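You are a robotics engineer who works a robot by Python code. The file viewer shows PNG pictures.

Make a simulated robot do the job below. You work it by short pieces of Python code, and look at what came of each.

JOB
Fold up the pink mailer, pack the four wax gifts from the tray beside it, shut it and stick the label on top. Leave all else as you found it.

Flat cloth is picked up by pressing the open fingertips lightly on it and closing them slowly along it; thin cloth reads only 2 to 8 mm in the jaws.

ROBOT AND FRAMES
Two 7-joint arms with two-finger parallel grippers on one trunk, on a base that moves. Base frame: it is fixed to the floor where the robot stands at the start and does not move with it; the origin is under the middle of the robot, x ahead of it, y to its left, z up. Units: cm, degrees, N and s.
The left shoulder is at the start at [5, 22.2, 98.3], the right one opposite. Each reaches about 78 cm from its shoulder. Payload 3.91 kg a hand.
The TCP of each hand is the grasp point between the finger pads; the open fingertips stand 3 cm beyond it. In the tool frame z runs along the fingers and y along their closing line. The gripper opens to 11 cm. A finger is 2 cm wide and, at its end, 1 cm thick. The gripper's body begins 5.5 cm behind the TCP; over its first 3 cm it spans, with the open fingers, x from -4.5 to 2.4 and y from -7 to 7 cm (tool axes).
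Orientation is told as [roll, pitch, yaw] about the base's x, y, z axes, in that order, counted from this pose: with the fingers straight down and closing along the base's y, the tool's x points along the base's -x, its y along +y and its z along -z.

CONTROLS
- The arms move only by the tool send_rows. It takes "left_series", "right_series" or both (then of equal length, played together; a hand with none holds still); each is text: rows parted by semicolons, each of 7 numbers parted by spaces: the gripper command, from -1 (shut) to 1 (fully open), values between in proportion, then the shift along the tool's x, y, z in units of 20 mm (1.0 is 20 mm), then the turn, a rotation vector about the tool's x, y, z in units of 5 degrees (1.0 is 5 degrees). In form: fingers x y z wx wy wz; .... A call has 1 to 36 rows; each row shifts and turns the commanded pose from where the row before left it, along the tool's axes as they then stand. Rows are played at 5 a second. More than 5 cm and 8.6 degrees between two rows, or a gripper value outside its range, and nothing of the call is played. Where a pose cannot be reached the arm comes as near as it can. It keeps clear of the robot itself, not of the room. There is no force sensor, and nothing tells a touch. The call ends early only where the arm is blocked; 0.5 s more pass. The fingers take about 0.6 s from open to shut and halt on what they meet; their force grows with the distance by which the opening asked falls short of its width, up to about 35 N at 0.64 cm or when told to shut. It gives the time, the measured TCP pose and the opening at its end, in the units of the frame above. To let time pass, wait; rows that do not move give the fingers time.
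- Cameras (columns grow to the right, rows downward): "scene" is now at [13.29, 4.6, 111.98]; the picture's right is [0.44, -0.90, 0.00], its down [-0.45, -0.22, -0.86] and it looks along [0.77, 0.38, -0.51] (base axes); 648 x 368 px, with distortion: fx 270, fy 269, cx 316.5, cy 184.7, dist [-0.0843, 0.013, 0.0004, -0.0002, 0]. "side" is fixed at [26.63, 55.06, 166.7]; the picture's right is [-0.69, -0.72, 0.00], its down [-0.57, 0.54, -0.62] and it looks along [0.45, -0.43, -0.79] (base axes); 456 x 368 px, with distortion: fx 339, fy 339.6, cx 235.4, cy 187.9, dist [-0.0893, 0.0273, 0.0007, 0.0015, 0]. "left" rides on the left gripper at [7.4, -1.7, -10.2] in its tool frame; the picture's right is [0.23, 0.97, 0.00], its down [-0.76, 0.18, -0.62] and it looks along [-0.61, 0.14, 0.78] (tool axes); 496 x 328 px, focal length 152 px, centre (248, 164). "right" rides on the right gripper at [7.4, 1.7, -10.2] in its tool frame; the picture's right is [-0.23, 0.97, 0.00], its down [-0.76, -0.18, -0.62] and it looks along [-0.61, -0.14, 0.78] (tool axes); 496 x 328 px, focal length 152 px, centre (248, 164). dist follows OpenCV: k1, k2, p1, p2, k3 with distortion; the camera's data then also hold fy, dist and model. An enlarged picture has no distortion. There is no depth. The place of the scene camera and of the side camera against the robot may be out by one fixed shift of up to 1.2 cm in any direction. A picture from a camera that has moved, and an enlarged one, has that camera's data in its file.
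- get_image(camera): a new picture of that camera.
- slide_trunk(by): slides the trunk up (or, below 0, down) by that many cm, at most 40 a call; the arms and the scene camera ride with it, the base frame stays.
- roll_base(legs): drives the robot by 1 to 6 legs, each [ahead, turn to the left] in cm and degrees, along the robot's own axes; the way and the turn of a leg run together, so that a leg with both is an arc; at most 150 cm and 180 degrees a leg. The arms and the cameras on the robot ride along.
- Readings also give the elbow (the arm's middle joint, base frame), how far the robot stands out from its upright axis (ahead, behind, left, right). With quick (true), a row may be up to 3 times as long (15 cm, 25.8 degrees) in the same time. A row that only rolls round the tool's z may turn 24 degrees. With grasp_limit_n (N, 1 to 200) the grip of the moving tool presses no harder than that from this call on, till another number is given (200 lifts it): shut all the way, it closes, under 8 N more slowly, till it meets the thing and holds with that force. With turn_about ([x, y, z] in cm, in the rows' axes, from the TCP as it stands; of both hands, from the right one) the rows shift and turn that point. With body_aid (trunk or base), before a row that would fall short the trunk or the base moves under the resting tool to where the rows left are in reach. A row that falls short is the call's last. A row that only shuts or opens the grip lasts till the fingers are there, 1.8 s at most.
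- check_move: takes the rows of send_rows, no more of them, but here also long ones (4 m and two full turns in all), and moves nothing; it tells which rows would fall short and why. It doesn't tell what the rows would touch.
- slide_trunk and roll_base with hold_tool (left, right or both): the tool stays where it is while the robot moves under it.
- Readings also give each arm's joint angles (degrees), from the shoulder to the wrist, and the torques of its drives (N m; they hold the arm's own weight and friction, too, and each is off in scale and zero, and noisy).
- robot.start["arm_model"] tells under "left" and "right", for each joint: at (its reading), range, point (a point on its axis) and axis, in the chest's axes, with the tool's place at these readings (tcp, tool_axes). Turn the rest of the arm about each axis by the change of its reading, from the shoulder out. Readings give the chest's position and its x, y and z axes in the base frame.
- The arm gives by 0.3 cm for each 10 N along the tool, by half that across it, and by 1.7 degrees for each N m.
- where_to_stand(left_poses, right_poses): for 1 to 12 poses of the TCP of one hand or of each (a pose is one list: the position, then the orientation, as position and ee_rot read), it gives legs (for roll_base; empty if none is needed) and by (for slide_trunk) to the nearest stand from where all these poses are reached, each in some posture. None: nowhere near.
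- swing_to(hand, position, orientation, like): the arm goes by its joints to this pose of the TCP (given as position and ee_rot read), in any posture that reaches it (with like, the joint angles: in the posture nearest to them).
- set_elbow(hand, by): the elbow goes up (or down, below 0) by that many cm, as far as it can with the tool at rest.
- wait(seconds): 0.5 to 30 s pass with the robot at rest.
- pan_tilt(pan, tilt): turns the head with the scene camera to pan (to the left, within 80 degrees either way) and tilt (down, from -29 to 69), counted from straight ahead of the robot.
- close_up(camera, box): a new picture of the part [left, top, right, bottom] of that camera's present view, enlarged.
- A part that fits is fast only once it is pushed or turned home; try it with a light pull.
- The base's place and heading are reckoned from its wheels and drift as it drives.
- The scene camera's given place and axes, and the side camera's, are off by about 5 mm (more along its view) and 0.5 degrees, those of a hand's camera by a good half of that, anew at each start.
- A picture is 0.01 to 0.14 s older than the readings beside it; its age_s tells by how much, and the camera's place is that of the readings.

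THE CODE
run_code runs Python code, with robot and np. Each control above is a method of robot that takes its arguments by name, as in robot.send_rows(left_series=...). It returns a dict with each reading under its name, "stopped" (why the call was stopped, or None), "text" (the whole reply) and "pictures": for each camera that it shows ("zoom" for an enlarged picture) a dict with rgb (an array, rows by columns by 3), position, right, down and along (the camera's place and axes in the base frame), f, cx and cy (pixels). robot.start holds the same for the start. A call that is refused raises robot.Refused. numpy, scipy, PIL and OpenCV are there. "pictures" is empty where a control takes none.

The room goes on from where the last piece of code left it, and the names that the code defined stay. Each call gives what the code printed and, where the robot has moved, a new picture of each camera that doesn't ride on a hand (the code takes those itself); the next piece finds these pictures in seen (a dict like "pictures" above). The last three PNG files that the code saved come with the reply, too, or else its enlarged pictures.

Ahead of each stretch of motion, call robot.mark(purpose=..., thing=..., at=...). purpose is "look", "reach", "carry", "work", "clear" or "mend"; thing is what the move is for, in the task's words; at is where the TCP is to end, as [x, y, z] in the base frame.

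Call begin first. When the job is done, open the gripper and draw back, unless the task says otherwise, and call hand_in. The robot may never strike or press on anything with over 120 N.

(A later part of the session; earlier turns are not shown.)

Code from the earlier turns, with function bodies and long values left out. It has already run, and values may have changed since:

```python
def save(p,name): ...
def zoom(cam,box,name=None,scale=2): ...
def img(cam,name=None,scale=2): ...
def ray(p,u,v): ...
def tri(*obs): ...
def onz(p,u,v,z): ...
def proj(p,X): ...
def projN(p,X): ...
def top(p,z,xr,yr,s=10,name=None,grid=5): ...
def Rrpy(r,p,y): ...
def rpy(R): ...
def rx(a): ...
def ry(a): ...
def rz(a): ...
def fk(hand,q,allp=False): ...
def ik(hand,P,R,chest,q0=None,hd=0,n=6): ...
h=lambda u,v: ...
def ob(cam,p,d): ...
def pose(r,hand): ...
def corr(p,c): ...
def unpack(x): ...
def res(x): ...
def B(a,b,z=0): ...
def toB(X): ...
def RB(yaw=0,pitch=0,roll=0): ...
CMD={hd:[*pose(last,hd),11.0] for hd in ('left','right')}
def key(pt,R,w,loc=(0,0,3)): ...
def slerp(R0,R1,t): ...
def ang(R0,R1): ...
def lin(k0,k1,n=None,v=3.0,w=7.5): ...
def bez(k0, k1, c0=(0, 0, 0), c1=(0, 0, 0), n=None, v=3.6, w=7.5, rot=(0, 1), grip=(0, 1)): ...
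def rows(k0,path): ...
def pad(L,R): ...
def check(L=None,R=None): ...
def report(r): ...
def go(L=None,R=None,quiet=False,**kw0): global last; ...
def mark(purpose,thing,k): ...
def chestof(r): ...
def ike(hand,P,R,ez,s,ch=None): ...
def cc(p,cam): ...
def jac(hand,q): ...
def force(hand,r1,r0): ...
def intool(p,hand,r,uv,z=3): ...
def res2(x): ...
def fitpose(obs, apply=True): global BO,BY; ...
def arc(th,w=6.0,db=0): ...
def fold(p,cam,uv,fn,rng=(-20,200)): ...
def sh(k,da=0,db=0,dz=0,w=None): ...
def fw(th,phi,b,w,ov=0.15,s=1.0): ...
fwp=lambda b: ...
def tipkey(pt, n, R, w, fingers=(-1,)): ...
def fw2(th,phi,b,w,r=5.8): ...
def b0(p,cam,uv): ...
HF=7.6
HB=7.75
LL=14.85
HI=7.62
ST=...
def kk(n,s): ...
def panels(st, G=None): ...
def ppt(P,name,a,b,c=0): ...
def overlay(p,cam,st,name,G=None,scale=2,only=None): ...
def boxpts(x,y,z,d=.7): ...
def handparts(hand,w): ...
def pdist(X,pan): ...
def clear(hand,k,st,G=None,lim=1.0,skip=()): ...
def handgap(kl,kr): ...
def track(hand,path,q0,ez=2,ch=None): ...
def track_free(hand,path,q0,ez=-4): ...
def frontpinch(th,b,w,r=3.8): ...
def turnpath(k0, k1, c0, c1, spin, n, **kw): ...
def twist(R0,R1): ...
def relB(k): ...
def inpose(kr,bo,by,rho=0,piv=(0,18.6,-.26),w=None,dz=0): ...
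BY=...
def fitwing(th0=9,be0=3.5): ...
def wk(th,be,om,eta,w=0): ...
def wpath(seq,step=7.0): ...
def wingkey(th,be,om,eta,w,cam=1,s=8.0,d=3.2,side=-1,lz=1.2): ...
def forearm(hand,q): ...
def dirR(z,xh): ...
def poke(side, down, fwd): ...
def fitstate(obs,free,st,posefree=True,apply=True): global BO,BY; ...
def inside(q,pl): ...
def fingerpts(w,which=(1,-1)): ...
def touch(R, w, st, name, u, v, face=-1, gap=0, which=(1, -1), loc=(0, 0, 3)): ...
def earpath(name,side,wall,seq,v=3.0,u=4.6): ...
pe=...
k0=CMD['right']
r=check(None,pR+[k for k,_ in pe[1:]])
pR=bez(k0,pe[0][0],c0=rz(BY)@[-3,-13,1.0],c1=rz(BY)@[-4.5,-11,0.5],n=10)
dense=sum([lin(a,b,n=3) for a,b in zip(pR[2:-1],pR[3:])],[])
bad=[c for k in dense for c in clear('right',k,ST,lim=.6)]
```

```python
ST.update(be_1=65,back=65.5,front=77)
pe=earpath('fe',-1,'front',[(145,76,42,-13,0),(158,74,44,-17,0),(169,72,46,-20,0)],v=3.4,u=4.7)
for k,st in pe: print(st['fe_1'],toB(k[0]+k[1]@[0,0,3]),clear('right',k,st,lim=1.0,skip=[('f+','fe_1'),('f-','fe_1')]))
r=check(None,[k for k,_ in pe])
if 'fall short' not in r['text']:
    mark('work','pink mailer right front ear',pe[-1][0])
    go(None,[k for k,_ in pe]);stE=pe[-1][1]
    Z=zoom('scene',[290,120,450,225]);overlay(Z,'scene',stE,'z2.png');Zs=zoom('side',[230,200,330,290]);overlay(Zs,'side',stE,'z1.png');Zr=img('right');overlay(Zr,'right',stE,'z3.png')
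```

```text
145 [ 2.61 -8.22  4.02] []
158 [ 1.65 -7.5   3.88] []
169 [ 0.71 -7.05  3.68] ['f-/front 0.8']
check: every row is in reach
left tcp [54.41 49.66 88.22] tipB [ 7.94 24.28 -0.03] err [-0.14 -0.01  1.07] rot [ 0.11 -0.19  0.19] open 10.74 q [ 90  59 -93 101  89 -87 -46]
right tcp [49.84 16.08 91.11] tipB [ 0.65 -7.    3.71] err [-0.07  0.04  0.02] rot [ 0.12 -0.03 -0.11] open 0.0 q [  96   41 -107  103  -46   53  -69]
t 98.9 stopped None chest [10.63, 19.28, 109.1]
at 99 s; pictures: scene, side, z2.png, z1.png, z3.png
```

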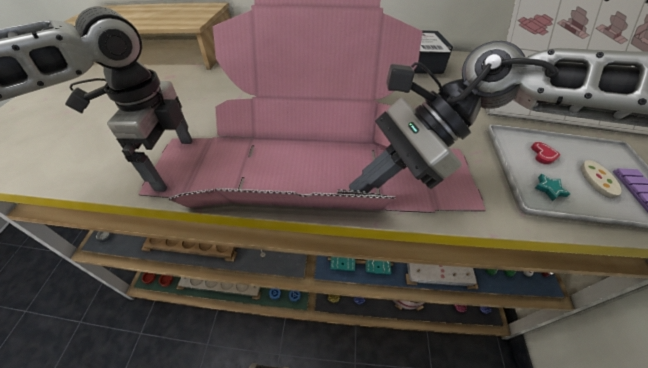

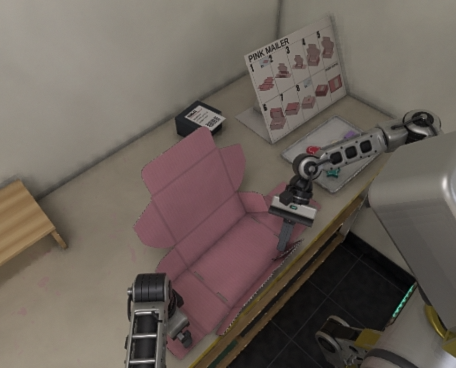

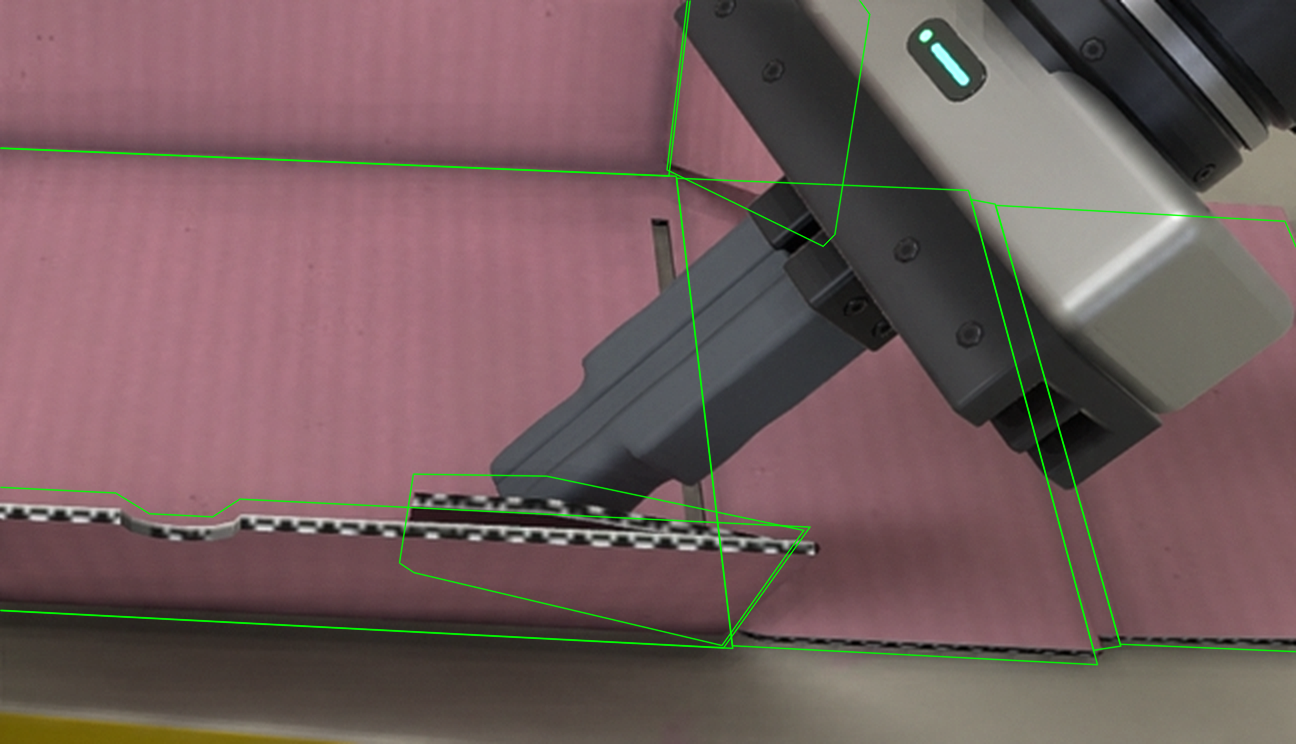

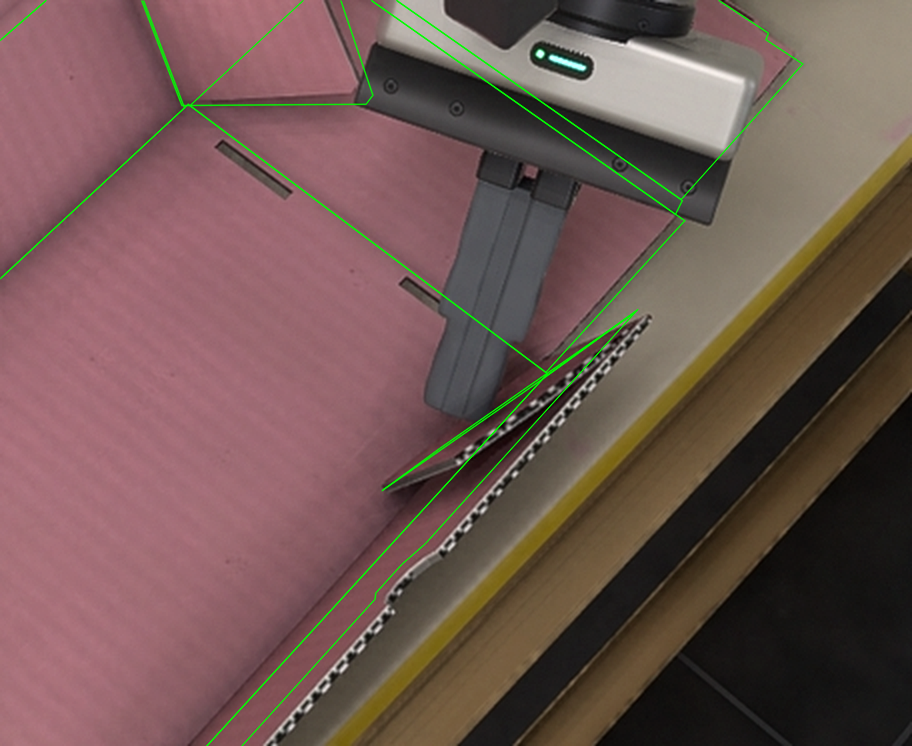

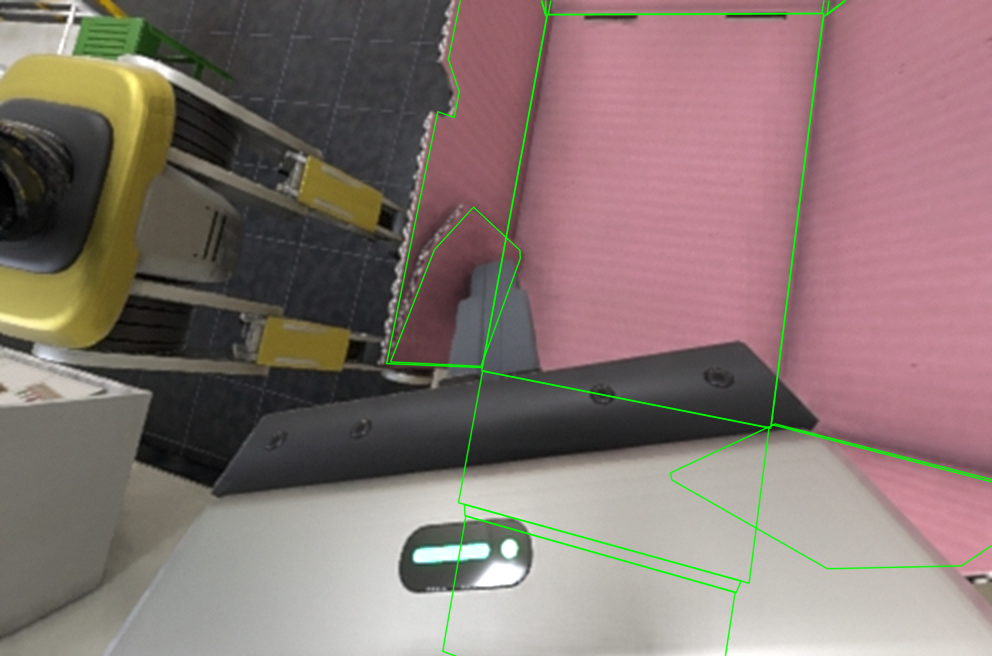

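```python
ST.update(be_1=62,back=65,fe_1=84,front=73)
pb_=earpath('fe',-1,'front',[(150,74,43,-13,0.1),(125,75,41,-6,.2),(100,75,40,0,.3),(78,75,40,5,.4)],v=3.4,u=4.7)
pe=earpath('be',-1,'back',[(60,65,40,8,.6),(84,66,40,14,0),(106,66,40,21,0),(126,65,40,28,0),(144,64,40,35,0),(159,62,40,42,0),(171,60,40,48,0)],v=3.1,u=4.7)
pm=bez(pb_[-1][0],pe[0][0],c0=rz(BY)@[1,-3.5,0],c1=rz(BY)@[-3,-3.2,0],n=5)
dense=sum([lin(a,b,n=3) for a,b in zip([pb_[-1][0]]+pm[:-1],pm)],[]);print([c for k in dense for c in clear('right',k,ST,lim=.5)])
for k,st in pe: print(st['be_1'],toB(k[0]+k[1]@[0,0,3]),clear('right',k,st,lim=1.2,skip=[('f+','be_1'),('f-','be_1')]))
pR=[k for k,_ in pb_]+pm+[k for k,_ in pe[1:]]
r=check(None,pR)
```

```text
[]
60 [ 14.18 -15.46   4.  ] []
84 [ 12.79 -13.02   4.56] []
106 [ 12.64 -10.93   4.63] []
126 [13.22 -9.23  4.44] ['body/fe_1 1.1']
144 [14.1  -8.06  4.1 ] ['body/fe_1 0.4']
159 [15.14 -7.32  3.68] []
171 [16.09 -6.93  3.23] ['f+/back 0.6', 'f-/back 1.2', 'body/fe_1 1.0']
check: every row is in reach
at 99 s; pictures: scene, side
```

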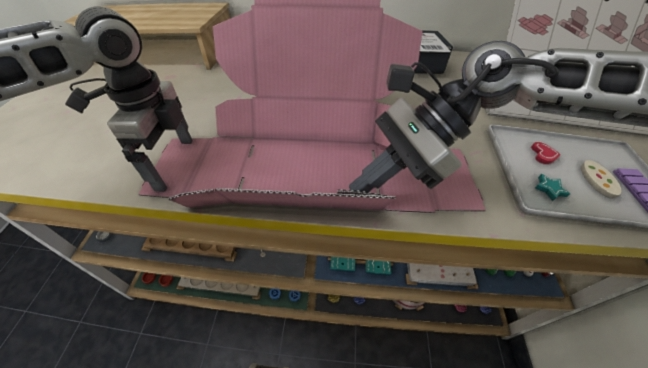

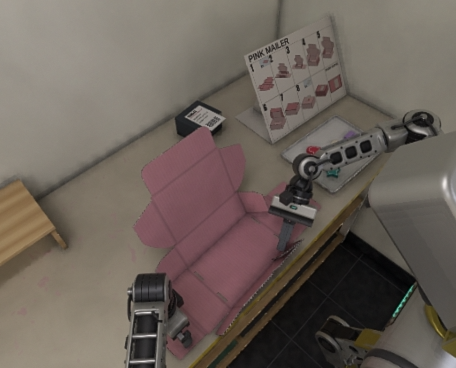

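```python
pe=earpath('be',-1,'back',[(60,65,40,8,.6),(84,66,42,13,0),(106,66,44,19,0),(126,65,46,26,0),(144,64,47,33,0),(159,62,47,41,0),(172,60,46,48,0)],v=3.2,u=4.7)
bad=[(st['be_1'],c) for k,st in pe for c in clear('right',k,st,lim=1.0,skip=[('f+','be_1'),('f-','be_1'),('f+','back'),('f-','back')])];print(bad)
pR=[k for k,_ in pb_]+pm+[k for k,_ in pe[1:]]
r=check(None,pR)
if 'fall short' not in r['text'] and not bad:
    mark('work','pink mailer right back ear',pR[-1])
    go(None,pR);stE=pe[-1][1]
    Z=zoom('scene',[150,0,500,250]);overlay(Z,'scene',stE,'z2.png');Zs=zoom('side',[200,160,330,290]);overlay(Zs,'side',stE,'z1.png');Zr=img('right');overlay(Zr,'right',stE,'z3.png')
```

```text
[]
check: every row is in reach
left tcp [54.41 49.66 88.22] tipB [ 7.94 24.28 -0.03] err [-0.14 -0.01  1.07] rot [ 0.01 -0.2   0.09] open 10.74 q [ 89  59 -94 101  89 -86 -46]
right tcp [62.97 17.58 90.74] tipB [16.11 -6.85  3.35] err [-0.02  0.06  0.01] rot [ 0.19 -0.38  0.12] open 0.0 q [  68   35  -73  104 -124   57   25]
t 103.3 stopped None chest [10.65, 19.42, 109.58]
at 103 s; pictures: scene, side, z2.png, z1.png, z3.png
```

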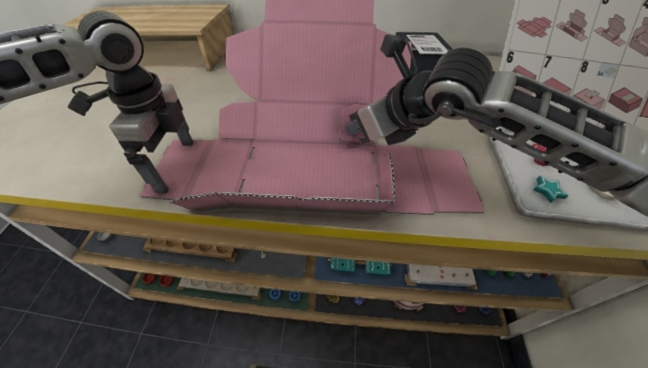

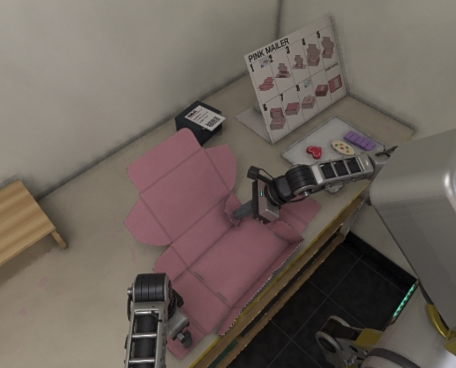

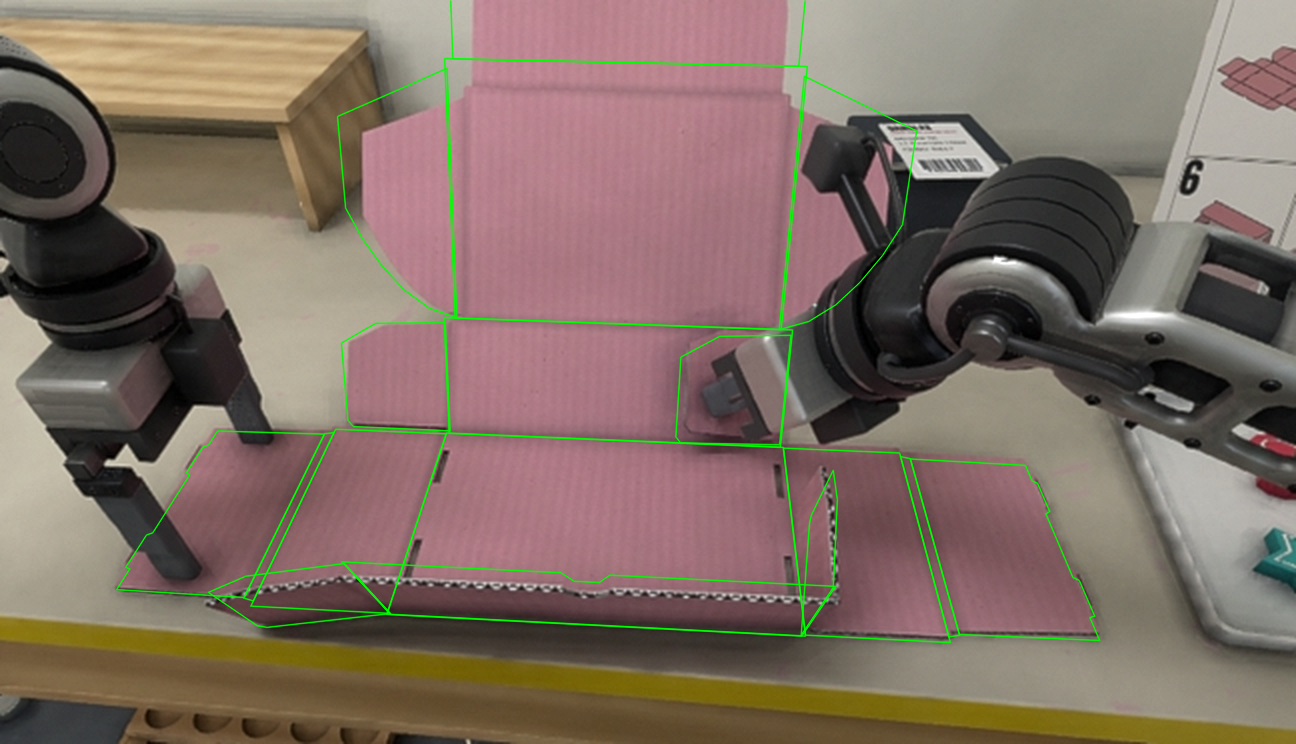

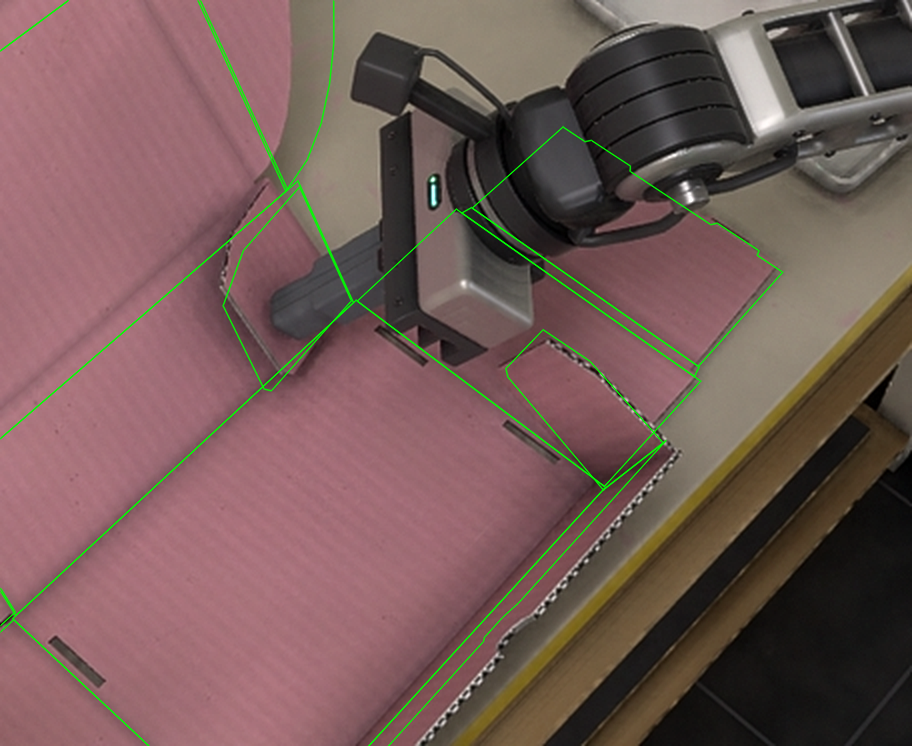

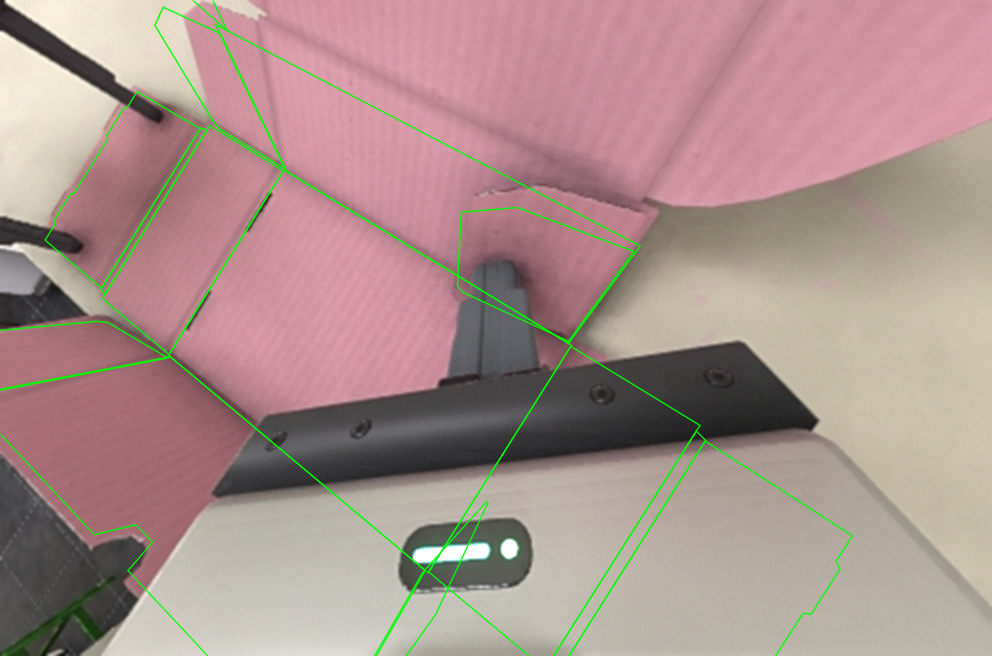

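```python
st=dict(ST,be_1=160,back=48,lid=-3,front=67)
fitstate([(Zr,'right',('be_1',7.22,5.85,0),(477,196)),(Zr,'right',('be_1',4.75,7.22,0),(540,186)),(Zr,'right',('back',HB,-11.55,.13),(657,210)),(Zs,'side',('be_1',4.75,7.22,0),(230,232)),(Zs,'side',('be_1',7.22,5.85,0),(221,288)),(Zs,'side',('be_1',7.25,.6,0),(287,372)),(Zs,'side',('back',HB,-11.55,0),(267,178)),
 (Z,'scene',('lid',LL,10.8,.13),(463,86)),(Z,'scene',('lid',LL,-10.8,.13),(791,94)),(Z,'scene',('front',HF,-11.55,0),(838,601)),(Zs,'side',('front',HF,-11.55,0),(680,453)),(Zs,'side',('fe_1',7.22,5.85,0),(548,341)),(Z,'scene',('fe_1',7.22,5.85,0),(823,467)),
 (Z,'scene',('sb_1',HI,.74,.13),(1098,633)),(Z,'scene',('sb1',HI,.74,.13),(116,588)),(Z,'scene',('floor',11.87,11.17,.13),(443,466)),(Z,'scene',('floor',11.87,-11.17,.13),(779,481)),(Zs,'side',('floor',3.75,-11.17,.13),(531,442))],['be_1','back','lid','front','fe_1'],st)
```

```text
pose [48.19 24.88  3.8 ] {'be_1': 155.3, 'back': 41.7, 'lid': 9.8, 'front': 65.0, 'fe_1': 90.2} res [-0.9  1.9  1.3  0.4 -0.8  1.8 -1.   1.1  0.4 -1.9 -2.  -0.1 -1.7 -1.  -0.3  0.4  0.1 -0.2 -0.2  0.8 -1.  -0.5 -0.1 -0.  -0.   1.5  0.6 -0.3  0.4 -0.5 -0.2
  0.6 -0.2 -0.2 -0.1 -0.3]
at 103 s; pictures: none, as the robot has not moved
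```

```python
ST.update(fe_1=90,front=65,lid=8)
k0=CMD['right'];P_=panels(dict(st));tip=toB(k0[0]+k0[1]@[0,0,3]);o_,eu,ev,n_,_=P_['be_1'];print('contact u,v',(tip-o_)@eu,(tip-o_)@ev)
uu,vv=(tip-o_)@eu,(tip-o_)@ev
pe=earpath('be',-1,'back',[(163,40.5,46,48,0),(170,39,46,48,0),(170,39,46,48,0)],v=vv,u=uu)
pb_=earpath('be',-1,'back',[(155,46,46,43,0.1),(135,52,46,36,.3),(112,56,46,29,.4),(90,58,46,22,.5),(72,58,46,15,.6)],v=vv,u=uu)
print([(s['be_1'],c) for k,s in pe+pb_ for c in clear('right',k,s,lim=.6,skip=[('f+','be_1'),('f-','be_1'),('f+','back'),('f-','back')])])
pR=[k for k,_ in pe+pb_];print([toB(k[0]+k[1]@[0,0,3]) for k in pR])
mark('work','pink mailer right back ear',pR[2])
go(None,pR);ST.update(be_1=88,back=58)
Z=zoom('scene',[150,0,500,250]);overlay(Z,'scene',ST,'z2.png');Zs=zoom('side',[110,120,340,340]);overlay(Zs,'side',ST,'z1.png');Zr=img('right');overlay(Zr,'right',ST,'z3.png')
```

```text
contact u,v 5.164260576887174 2.4016975953352335
[]
[array([16.34, -6.64,  2.82]), array([16.7 , -6.48,  2.45]), array([16.7 , -6.48,  2.45]), array([15.48, -7.01,  3.43]), array([13.85, -8.4 ,  4.36]), array([ 12.69, -10.68,   4.8 ]), array([ 12.59, -13.1 ,   4.64]), array([ 13.3 , -14.86,   4.2 ])]
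left tcp [54.41 49.66 88.22] tipB [ 7.86 24.32 -0.03] err [-0.14 -0.01  1.07] rot [ 0.01 -0.2   0.09] open 10.74 q [ 89  59 -94 101  89 -86 -46]
right tcp [62.04  8.77 91.69] tipB [ 13.29 -14.97   4.29] err [-0.01 -0.11  0.08] rot [ 0.1  -0.02  0.2 ] open 0.0 q [ 67  47 -66  93 -78  62 -40]
t 105.3 stopped None chest [10.66, 19.42, 109.57]
at 105 s; pictures: scene, side, z2.png, z1.png, z3.png
```

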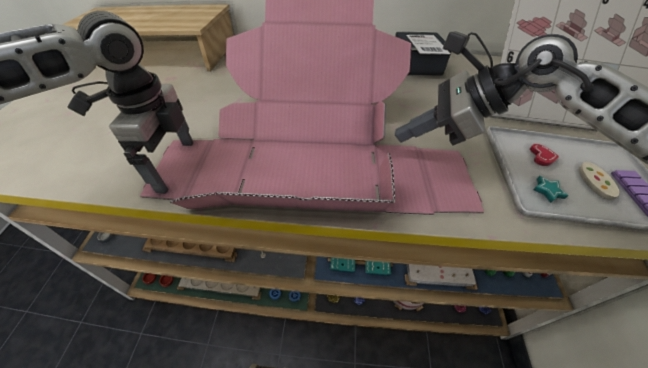

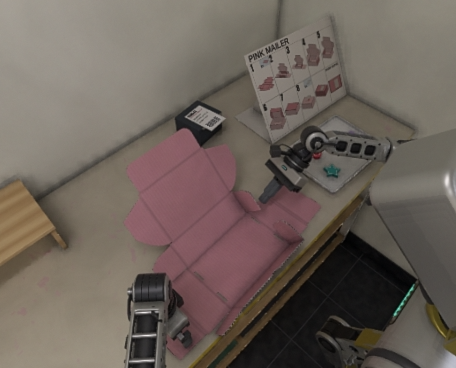

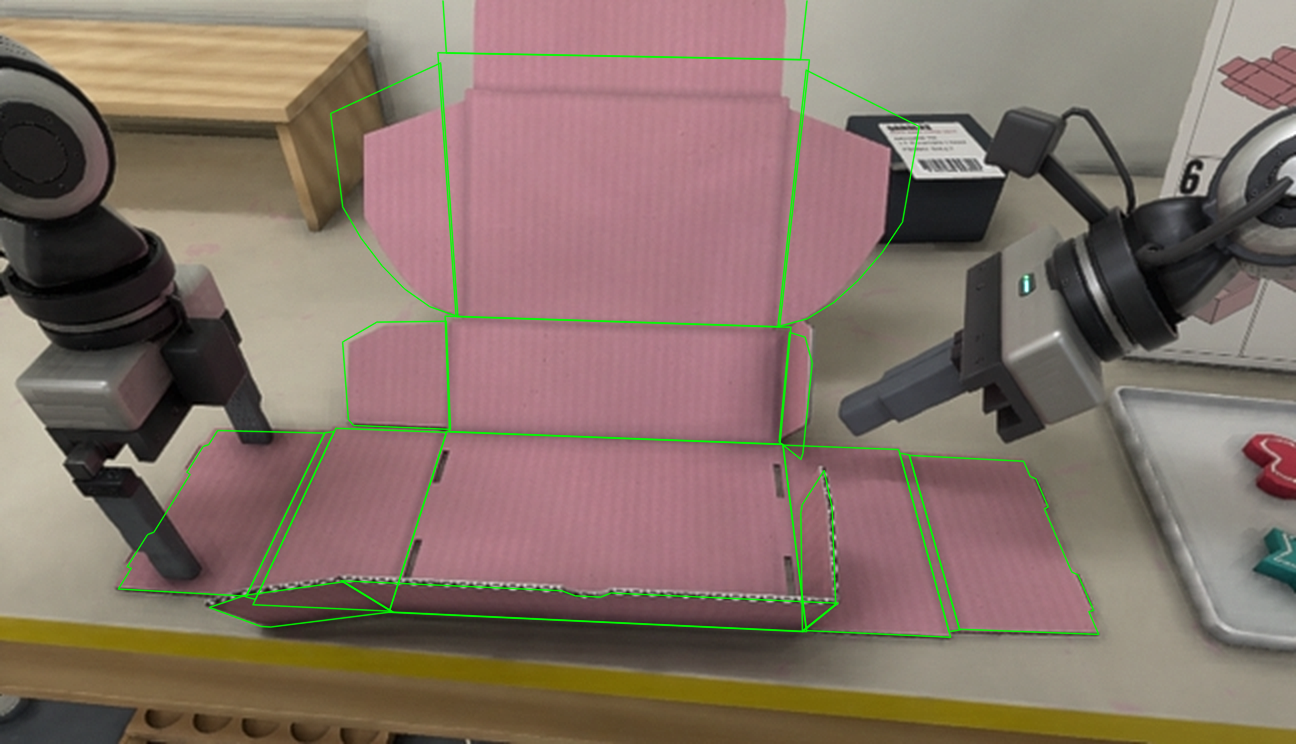

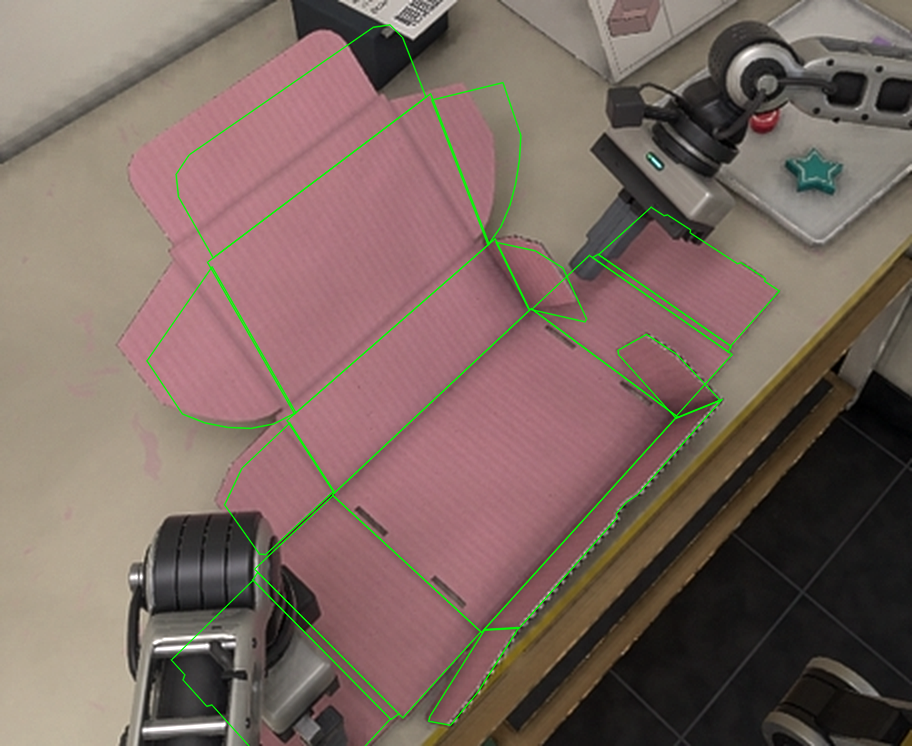

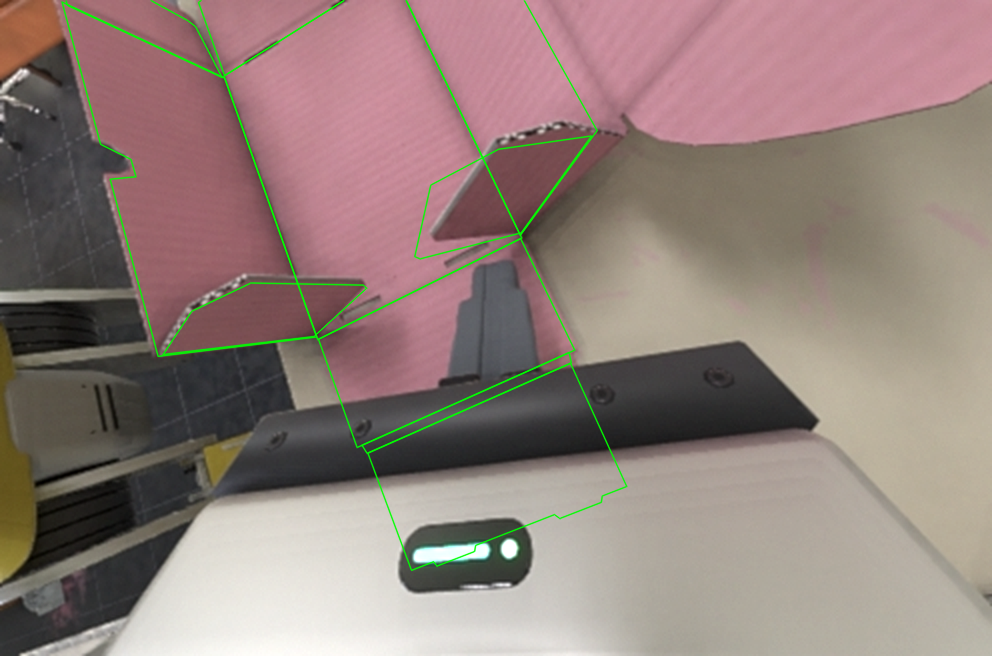

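```python
ST.update(back=43,lid=9,be1=0,tuck=0)
fitstate([(Zr,'right',('be_1',7.22,5.85,0),(500,139)),(Zr,'right',('be_1',7.25,.6,0),(433,236)),(Zr,'right',('back',HB,-11.55,0),(624,133)),(Zs,'side',('be_1',7.25,.6,0),(574,300)),(Zs,'side',('be_1',7.22,5.85,0),(541,240)),
 (Z,'scene',('lid',LL,10.8,.13),(464,89)),(Z,'scene',('lid',LL,-10.8,.13),(790,97)),(Zs,'side',('lid',LL,10.8,0),(170,242)),(Zs,'side',('lid',LL,-10.8,0),(388,95)),(Zs,'side',('wing1',6.98,11.65,0),(118,343)),(Z,'scene',('wing_1',6.98,11.65,0),(891,150)),(Zs,'side',('be1',7.22,5.85,0),(215,499)),(Z,'scene',('front',HF,-11.55,0),(838,601)),(Z,'scene',('fe1',7.22,5.85,0),(207,603)),(Zs,'side',('fe_1',7.22,5.85,0),(647,334)),
 (Z,'scene',('sb_1',HI,.74,.13),(1098,633)),(Z,'scene',('sb1',HI,.74,.13),(116,588)),(Z,'scene',('floor',11.87,11.17,.13),(443,466)),(Z,'scene',('floor',11.87,-11.17,.13),(779,481)),(Zs,'side',('floor',3.75,11.17,.13),(448,591)),(Zs,'side',('floor',11.87,-11.17,.13),(561,336))],['be_1','back','lid','front','fe_1','wing1','wing_1','be1','fe1'],ST)
def poke2(side,down,fwd,spin=0): return poke(side,down,fwd)@rz(spin)
for wall in (90,):
  for e in (0,35,70,100,130,155,170):
    st=dict(ST,back=wall,be1=e);good=[]
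    for dn in (35,45,55):
        for fw_ in (0,15,30,45):
            for sp in (0,180):
                k=touch(poke2(1,dn,fw_,sp),0,st,'be1',4.9,3.0)
                if not clear('left',k,st,lim=.9,skip=[('f+','be1'),('f-','be1'),('f+','back'),('f-','back'),'fe_1','be_1','wing_1','root_1','sa_1','sb_1','tuck']): good.append((dn,fw_,sp))
    print(wall,e,good)
```

```text
pose [48.2  24.92  3.71] {'be_1': 85.8, 'back': 40.3, 'lid': 10.4, 'front': 65.3, 'fe_1': 89.1, 'wing1': -2.2, 'wing_1': 2.5, 'be1': 0.5, 'fe1': -9.0} res [-0.4  2.8 -0.4 -0.5  1.5  1.1 -0.  -2.6 -1.5  1.6 -0.1  0.2  0.1 -0.3  0.5  5.3 -0.9 -0.2 -0.5  1.8  0.5  0.3 -0.   0.1 -0.8  0.4  0.7  0.  -0.5 -0.5  0.3
 -0.1  0.2 -0.9 -0.4  0.5 -0.4 -0.2  0.  -0.1 -0.5  0.3]
90 0 [(35, 0, 0), (35, 0, 180), (35, 15, 0), (35, 15, 180), (35, 30, 0), (35, 30, 180), (35, 45, 0), (35, 45, 180), (45, 0, 0), (45, 0, 180), (45, 15, 0), (45, 15, 180), (45, 30, 0), (45, 30, 180), (45, 45, 0), (55, 0, 0), (55, 0, 180), (55, 15, 0), (55, 30, 0)]
90 35 [(35, 0, 0), (35, 0, 180), (35, 15, 0), (35, 15, 180), (35, 30, 0), (35, 30, 180), (35, 45, 0), (35, 45, 180), (45, 0, 180), (45, 15, 180), (45, 30, 180), (45, 45, 180), (55, 0, 180), (55, 15, 180), (55, 30, 180), (55, 45, 180)]
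90 70 [(35, 0, 180), (35, 15, 0), (35, 15, 180), (35, 30, 0), (35, 30, 180), (35, 45, 0), (35, 45, 180), (45, 0, 180), (45, 15, 180), (45, 30, 180), (45, 45, 180), (55, 15, 180), (55, 30, 180), (55, 45, 180)]
90 100 [(35, 0, 180), (35, 15, 180), (35, 30, 0), (35, 30, 180), (35, 45, 0), (45, 15, 180), (45, 30, 180), (45, 45, 0), (45, 45, 180), (55, 30, 180), (55, 45, 180)]
90 130 [(35, 15, 180), (35, 30, 0), (35, 30, 180), (35, 45, 0), (55, 45, 180)]
90 155 [(35, 45, 0)]
90 170 []
at 105 s; pictures: none, as the robot has not moved
```

```python
for e in (100,130,155,168):
    st=dict(ST,back=90,be1=e);good=[]
    for dn in (45,52,60):
        for fw_ in (40,55,70,85):
            k=touch(poke2(1,dn,fw_,180),0,st,'be1',4.9,3.3)
            c=clear('left',k,st,lim=.9,skip=[('f+','be1'),('f-','be1'),('f+','back'),('f-','back'),'fe_1','be_1','wing_1','root_1','sa_1','sb_1','tuck'])
            good.append((dn,fw_,c))
    print(e,good)
def earpinch(th,lean,w,u=5.0,v=3.6,side=-1,dz=0):
    # pinch on the square back ear; lean: fingers point ahead by that much
    st=dict(ST,back=th);st[kk('be',side)]=90;return key(B(*ppt(panels(st),kk('be',side),u,v))+[0,0,dz],RB(0,-lean),w),st
for u,v,l0 in [(5,3.6,-10),(5.5,3.6,-15),(4.5,4,-15),(4.5,4,-20)]:
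    for th in (40.3,90):
        k,st=earpinch(th,l0+th-40.3,0.3,u,v);st['front']=77 if th==90 else 65
        print(u,v,l0,th,k[0],clear('right',k,st,lim=1.5,skip=[('f+','be_1'),('f-','be_1')]),track_free('right',[k],[90,14,-95,76,-89,86,-117],0))
```

```text
100 [(45, 40, []), (45, 55, ['cam/fe1 0.1']), (45, 70, ['cam/fe1 -0.1']), (45, 85, ['cam/front 0.1', 'cam/fe1 0.1']), (52, 40, []), (52, 55, []), (52, 70, ['cam/fe1 0.7']), (52, 85, []), (60, 40, []), (60, 55, []), (60, 70, []), (60, 85, [])]
130 [(45, 40, []), (45, 55, ['cam/fe1 -0.1']), (45, 70, ['cam/front -0.1', 'cam/fe1 -0.1']), (45, 85, ['cam/front -0.1', 'cam/fe1 0.8']), (52, 40, []), (52, 55, ['cam/fe1 0.1']), (52, 70, ['cam/front 0.6', 'cam/fe1 0.1']), (52, 85, ['cam/front 0.5']), (60, 40, ['body/wing1 0.2']), (60, 55, []), (60, 70, []), (60, 85, [])]
155 [(45, 40, ['body/wing1 0.5']), (45, 55, ['cam/fe1 -0.1']), (45, 70, ['cam/front -0.1', 'cam/fe1 -0.1']), (45, 85, ['cam/front -0.1']), (52, 40, ['body/wing1 -0.1']), (52, 55, ['cam/fe1 0.6']), (52, 70, ['cam/front -0.0', 'cam/fe1 0.3']), (52, 85, ['cam/front -0.1']), (60, 40, ['body/wing1 -0.1']), (60, 55, ['body/wing1 0.5']), (60, 70, []), (60, 85, [])]
168 [(45, 40, ['body/wing1 -0.1']), (45, 55, ['cam/fe1 0.0']), (45, 70, ['cam/front -0.1', 'cam/fe1 -0.1']), (45, 85, ['cam/front -0.1']), (52, 40, ['body/wing1 -0.1']), (52, 55, ['body/wing1 0.6']), (52, 70, ['cam/front 0.3']), (52, 85, ['cam/front 0.4']), (60, 40, ['body/lid 0.1', 'body/wing1 -0.1', 'wrist/wing1 0.7']), (60, 55, ['body/lid 0.7', 'body/wing1 -0.1']), (60, 70, []), (60, 85, [])]
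5 3.6 -10 40.3 [64.65 14.49 94.22] [] [(0.0, array([  89,    8,  -80,   51,  -90,  105, -138]))]
5 3.6 -10 90 [57.71 14.04 91.03] ['f+/fe_1 0.5', 'f-/fe_1 0.5', 'body/fe_1 0.6', 'cam/front 1.3'] [(0.0, array([  91,   31,  -99,  118, -134,   82,  -88]))]
5.5 3.6 -15 40.3 [64.58 14.48 94.54] [] [(0.0, array([  89,    4,  -79,   43,  -90,  109, -142]))]
5.5 3.6 -15 90 [57.42 14.02 91.19] ['f+/fe_1 0.6', 'f-/fe_1 0.6', 'body/fe_1 1.2'] [(0.0, array([  90,   31,  -96,  116, -127,   82,  -92]))]
4.5 4 -15 40.3 [65.53 14.54 94.04] [] [(0.0, array([  89,    2,  -78,   36,  -91,  109, -146]))]
4.5 4 -15 90 [58.42 14.08 91.59] [] [(0.0, array([  90,   30,  -95,  114, -126,   82,  -94]))]
4.5 4 -20 40.3 [65.78 14.56 93.96] [] [(0.0, array([  89,   -9,  -64,   14, -108,  114, -158]))]
4.5 4 -20 90 [58.64 14.1  91.73] [] [(0.0, array([  90,   30,  -93,  111, -120,   82,  -98]))]
at 105 s; pictures: none, as the robot has not moved
```

```python
uE,vE,l0=4.5,3.4,-13;th0=ST['back']
kP,_=earpinch(th0,l0,3.6,uE,vE);kP=sh(kP,0,-0.25,0)
k0=CMD['right'];kU=[kP[0]-kP[1]@[0,0,5.5],kP[1],3.6]
pR=bez(k0,kU,c0=rz(BY)@[-1,-2,5],c1=rz(BY)@[0,-3,4],n=13,grip=(.3,.9))+lin(kU,kP,n=3)
print(ang(k0[1],kP[1]),[c for k in pR for c in clear('right',k,ST,lim=.8)])
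kC,_=earpinch(th0,l0,0,uE,vE)
up=[earpinch(t,l0+t-th0,0,uE,vE) for t in np.linspace(th0,90.5,9)[1:]]
print([(round(s['back']),c) for k,s in up for c in clear('right',k,dict(s,front=77),lim=.8,skip=[('f+','be_1'),('f-','be_1')])])
r=check(None,pR+[kC]+[k for k,_ in up])
if 'fall short' not in r['text']:
    mark('reach','pink mailer right back ear (handle to hold the back wall upright)',kP)
    go(None,pR+[[kC[0],kC[1],1.5]]+[kC]*3)
    Zs=zoom('side',[110,120,340,340]);overlay(Zs,'side',ST,'z1.png');Zr=img('right');overlay(Zr,'right',ST,'z3.png')
```

```text
108.07937471013062 []
[]
check: every row is in reach
left tcp [54.41 49.66 88.22] tipB [ 7.8  24.28 -0.03] err [-0.14 -0.01  1.07] rot [ 0.01 -0.2   0.09] open 10.73 q [ 89  59 -94 101  89 -86 -46]
right tcp [64.98 14.57 93.72] tipB [ 15.4  -11.42   5.55] err [0.01 0.06 0.05] rot [-0.09 -0.11  0.11] open 0.21 q [  89    5  -81   44  -89  106 -142]
t 110.0 stopped None chest [10.66, 19.42, 109.57]
at 110 s; pictures: scene, side, z1.png, z3.png
```

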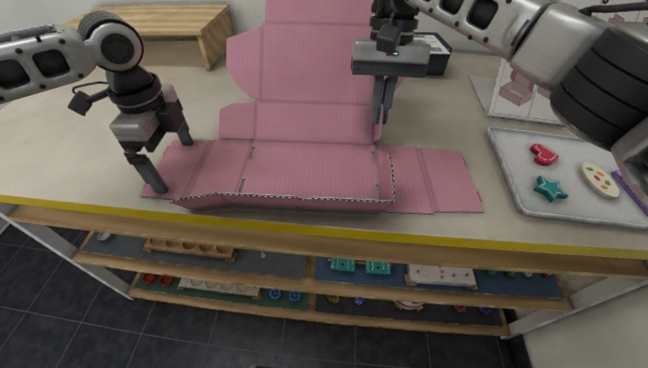

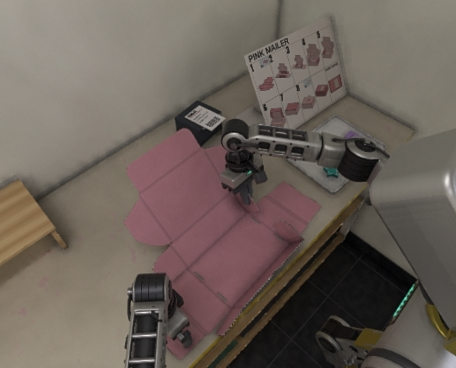

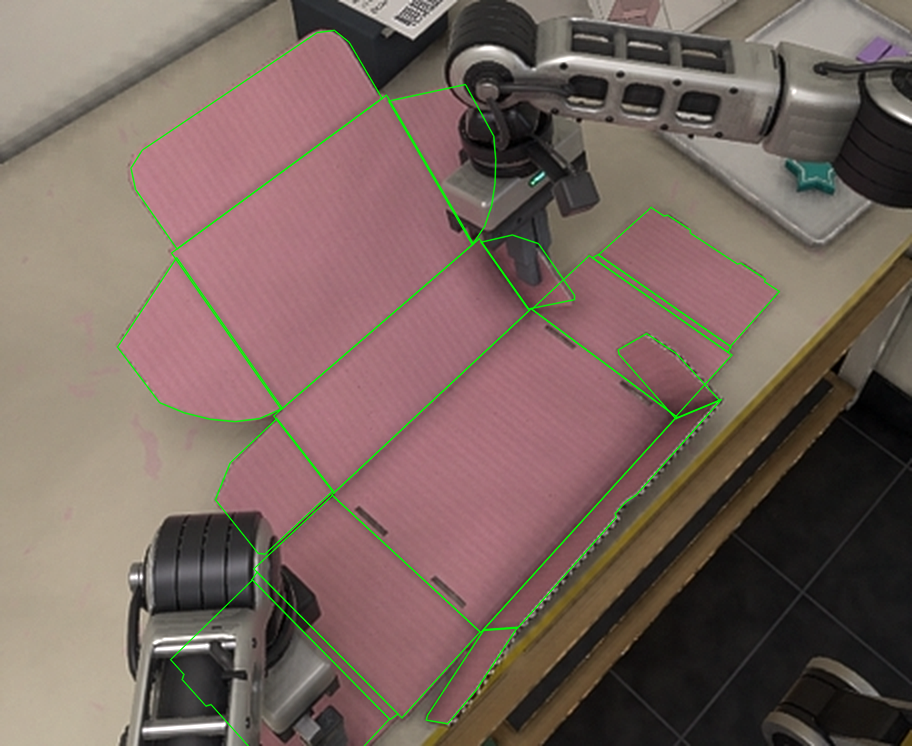

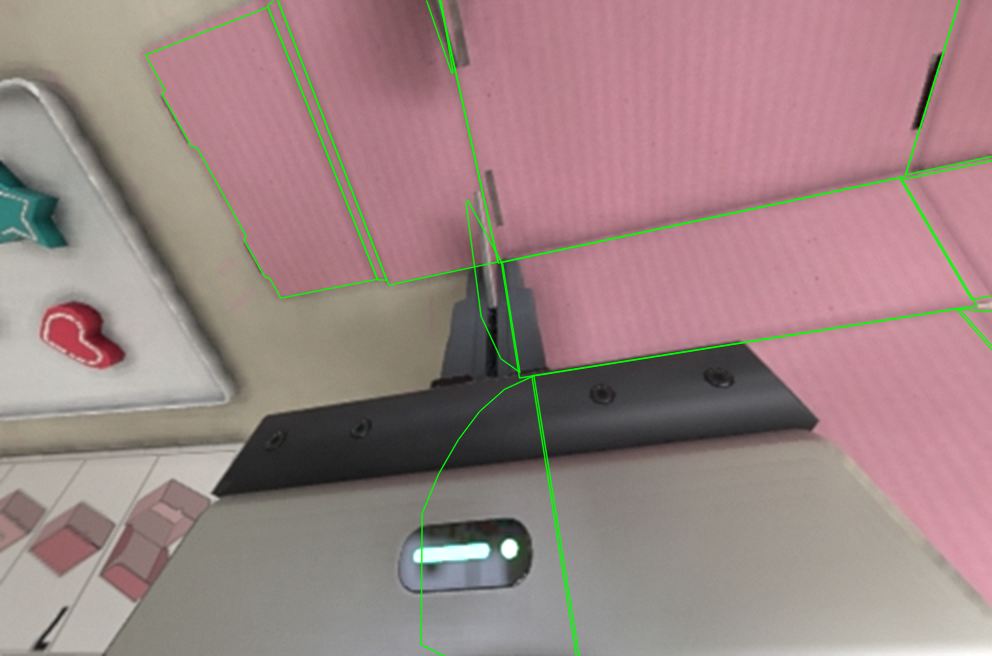

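```python
up=[earpinch(t,l0+t-th0,0,uE,vE) for t in th0+(92-th0)*np.array([.08,.2,.34,.48,.62,.76,.88,.96,1])]
pR=[k for k,_ in up];pR+=[sh(pR[-1],0,0,-.4)]
mark('work','pink mailer back wall (hold it upright)',pR[-1])
go(None,pR);ST.update(back=90,be_1=90)
Z=zoom('scene',[150,0,500,250]);overlay(Z,'scene',ST,'z2.png');Zs=zoom('side',[110,120,340,340]);overlay(Zs,'side',ST,'z1.png');Zr=img('right');overlay(Zr,'right',ST,'z3.png')
```

```text
left tcp [54.42 49.65 88.22] tipB [ 7.81 24.28 -0.03] err [-0.13 -0.02  1.07] rot [ 0.11 -0.09  0.29] open 10.73 q [ 89  59 -94 101  89 -86 -46]
right tcp [58.37 14.11 91.05] tipB [ 11.3  -11.45   3.45] err [0.24 0.03 0.75] rot [ 0.13  0.41 -0.08] open 0.2 q [  84   31  -91  116 -135   85  -94]
t 112.2 stopped None chest [10.62, 19.42, 109.6]
at 112 s; pictures: scene, side, z2.png, z1.png, z3.png
```

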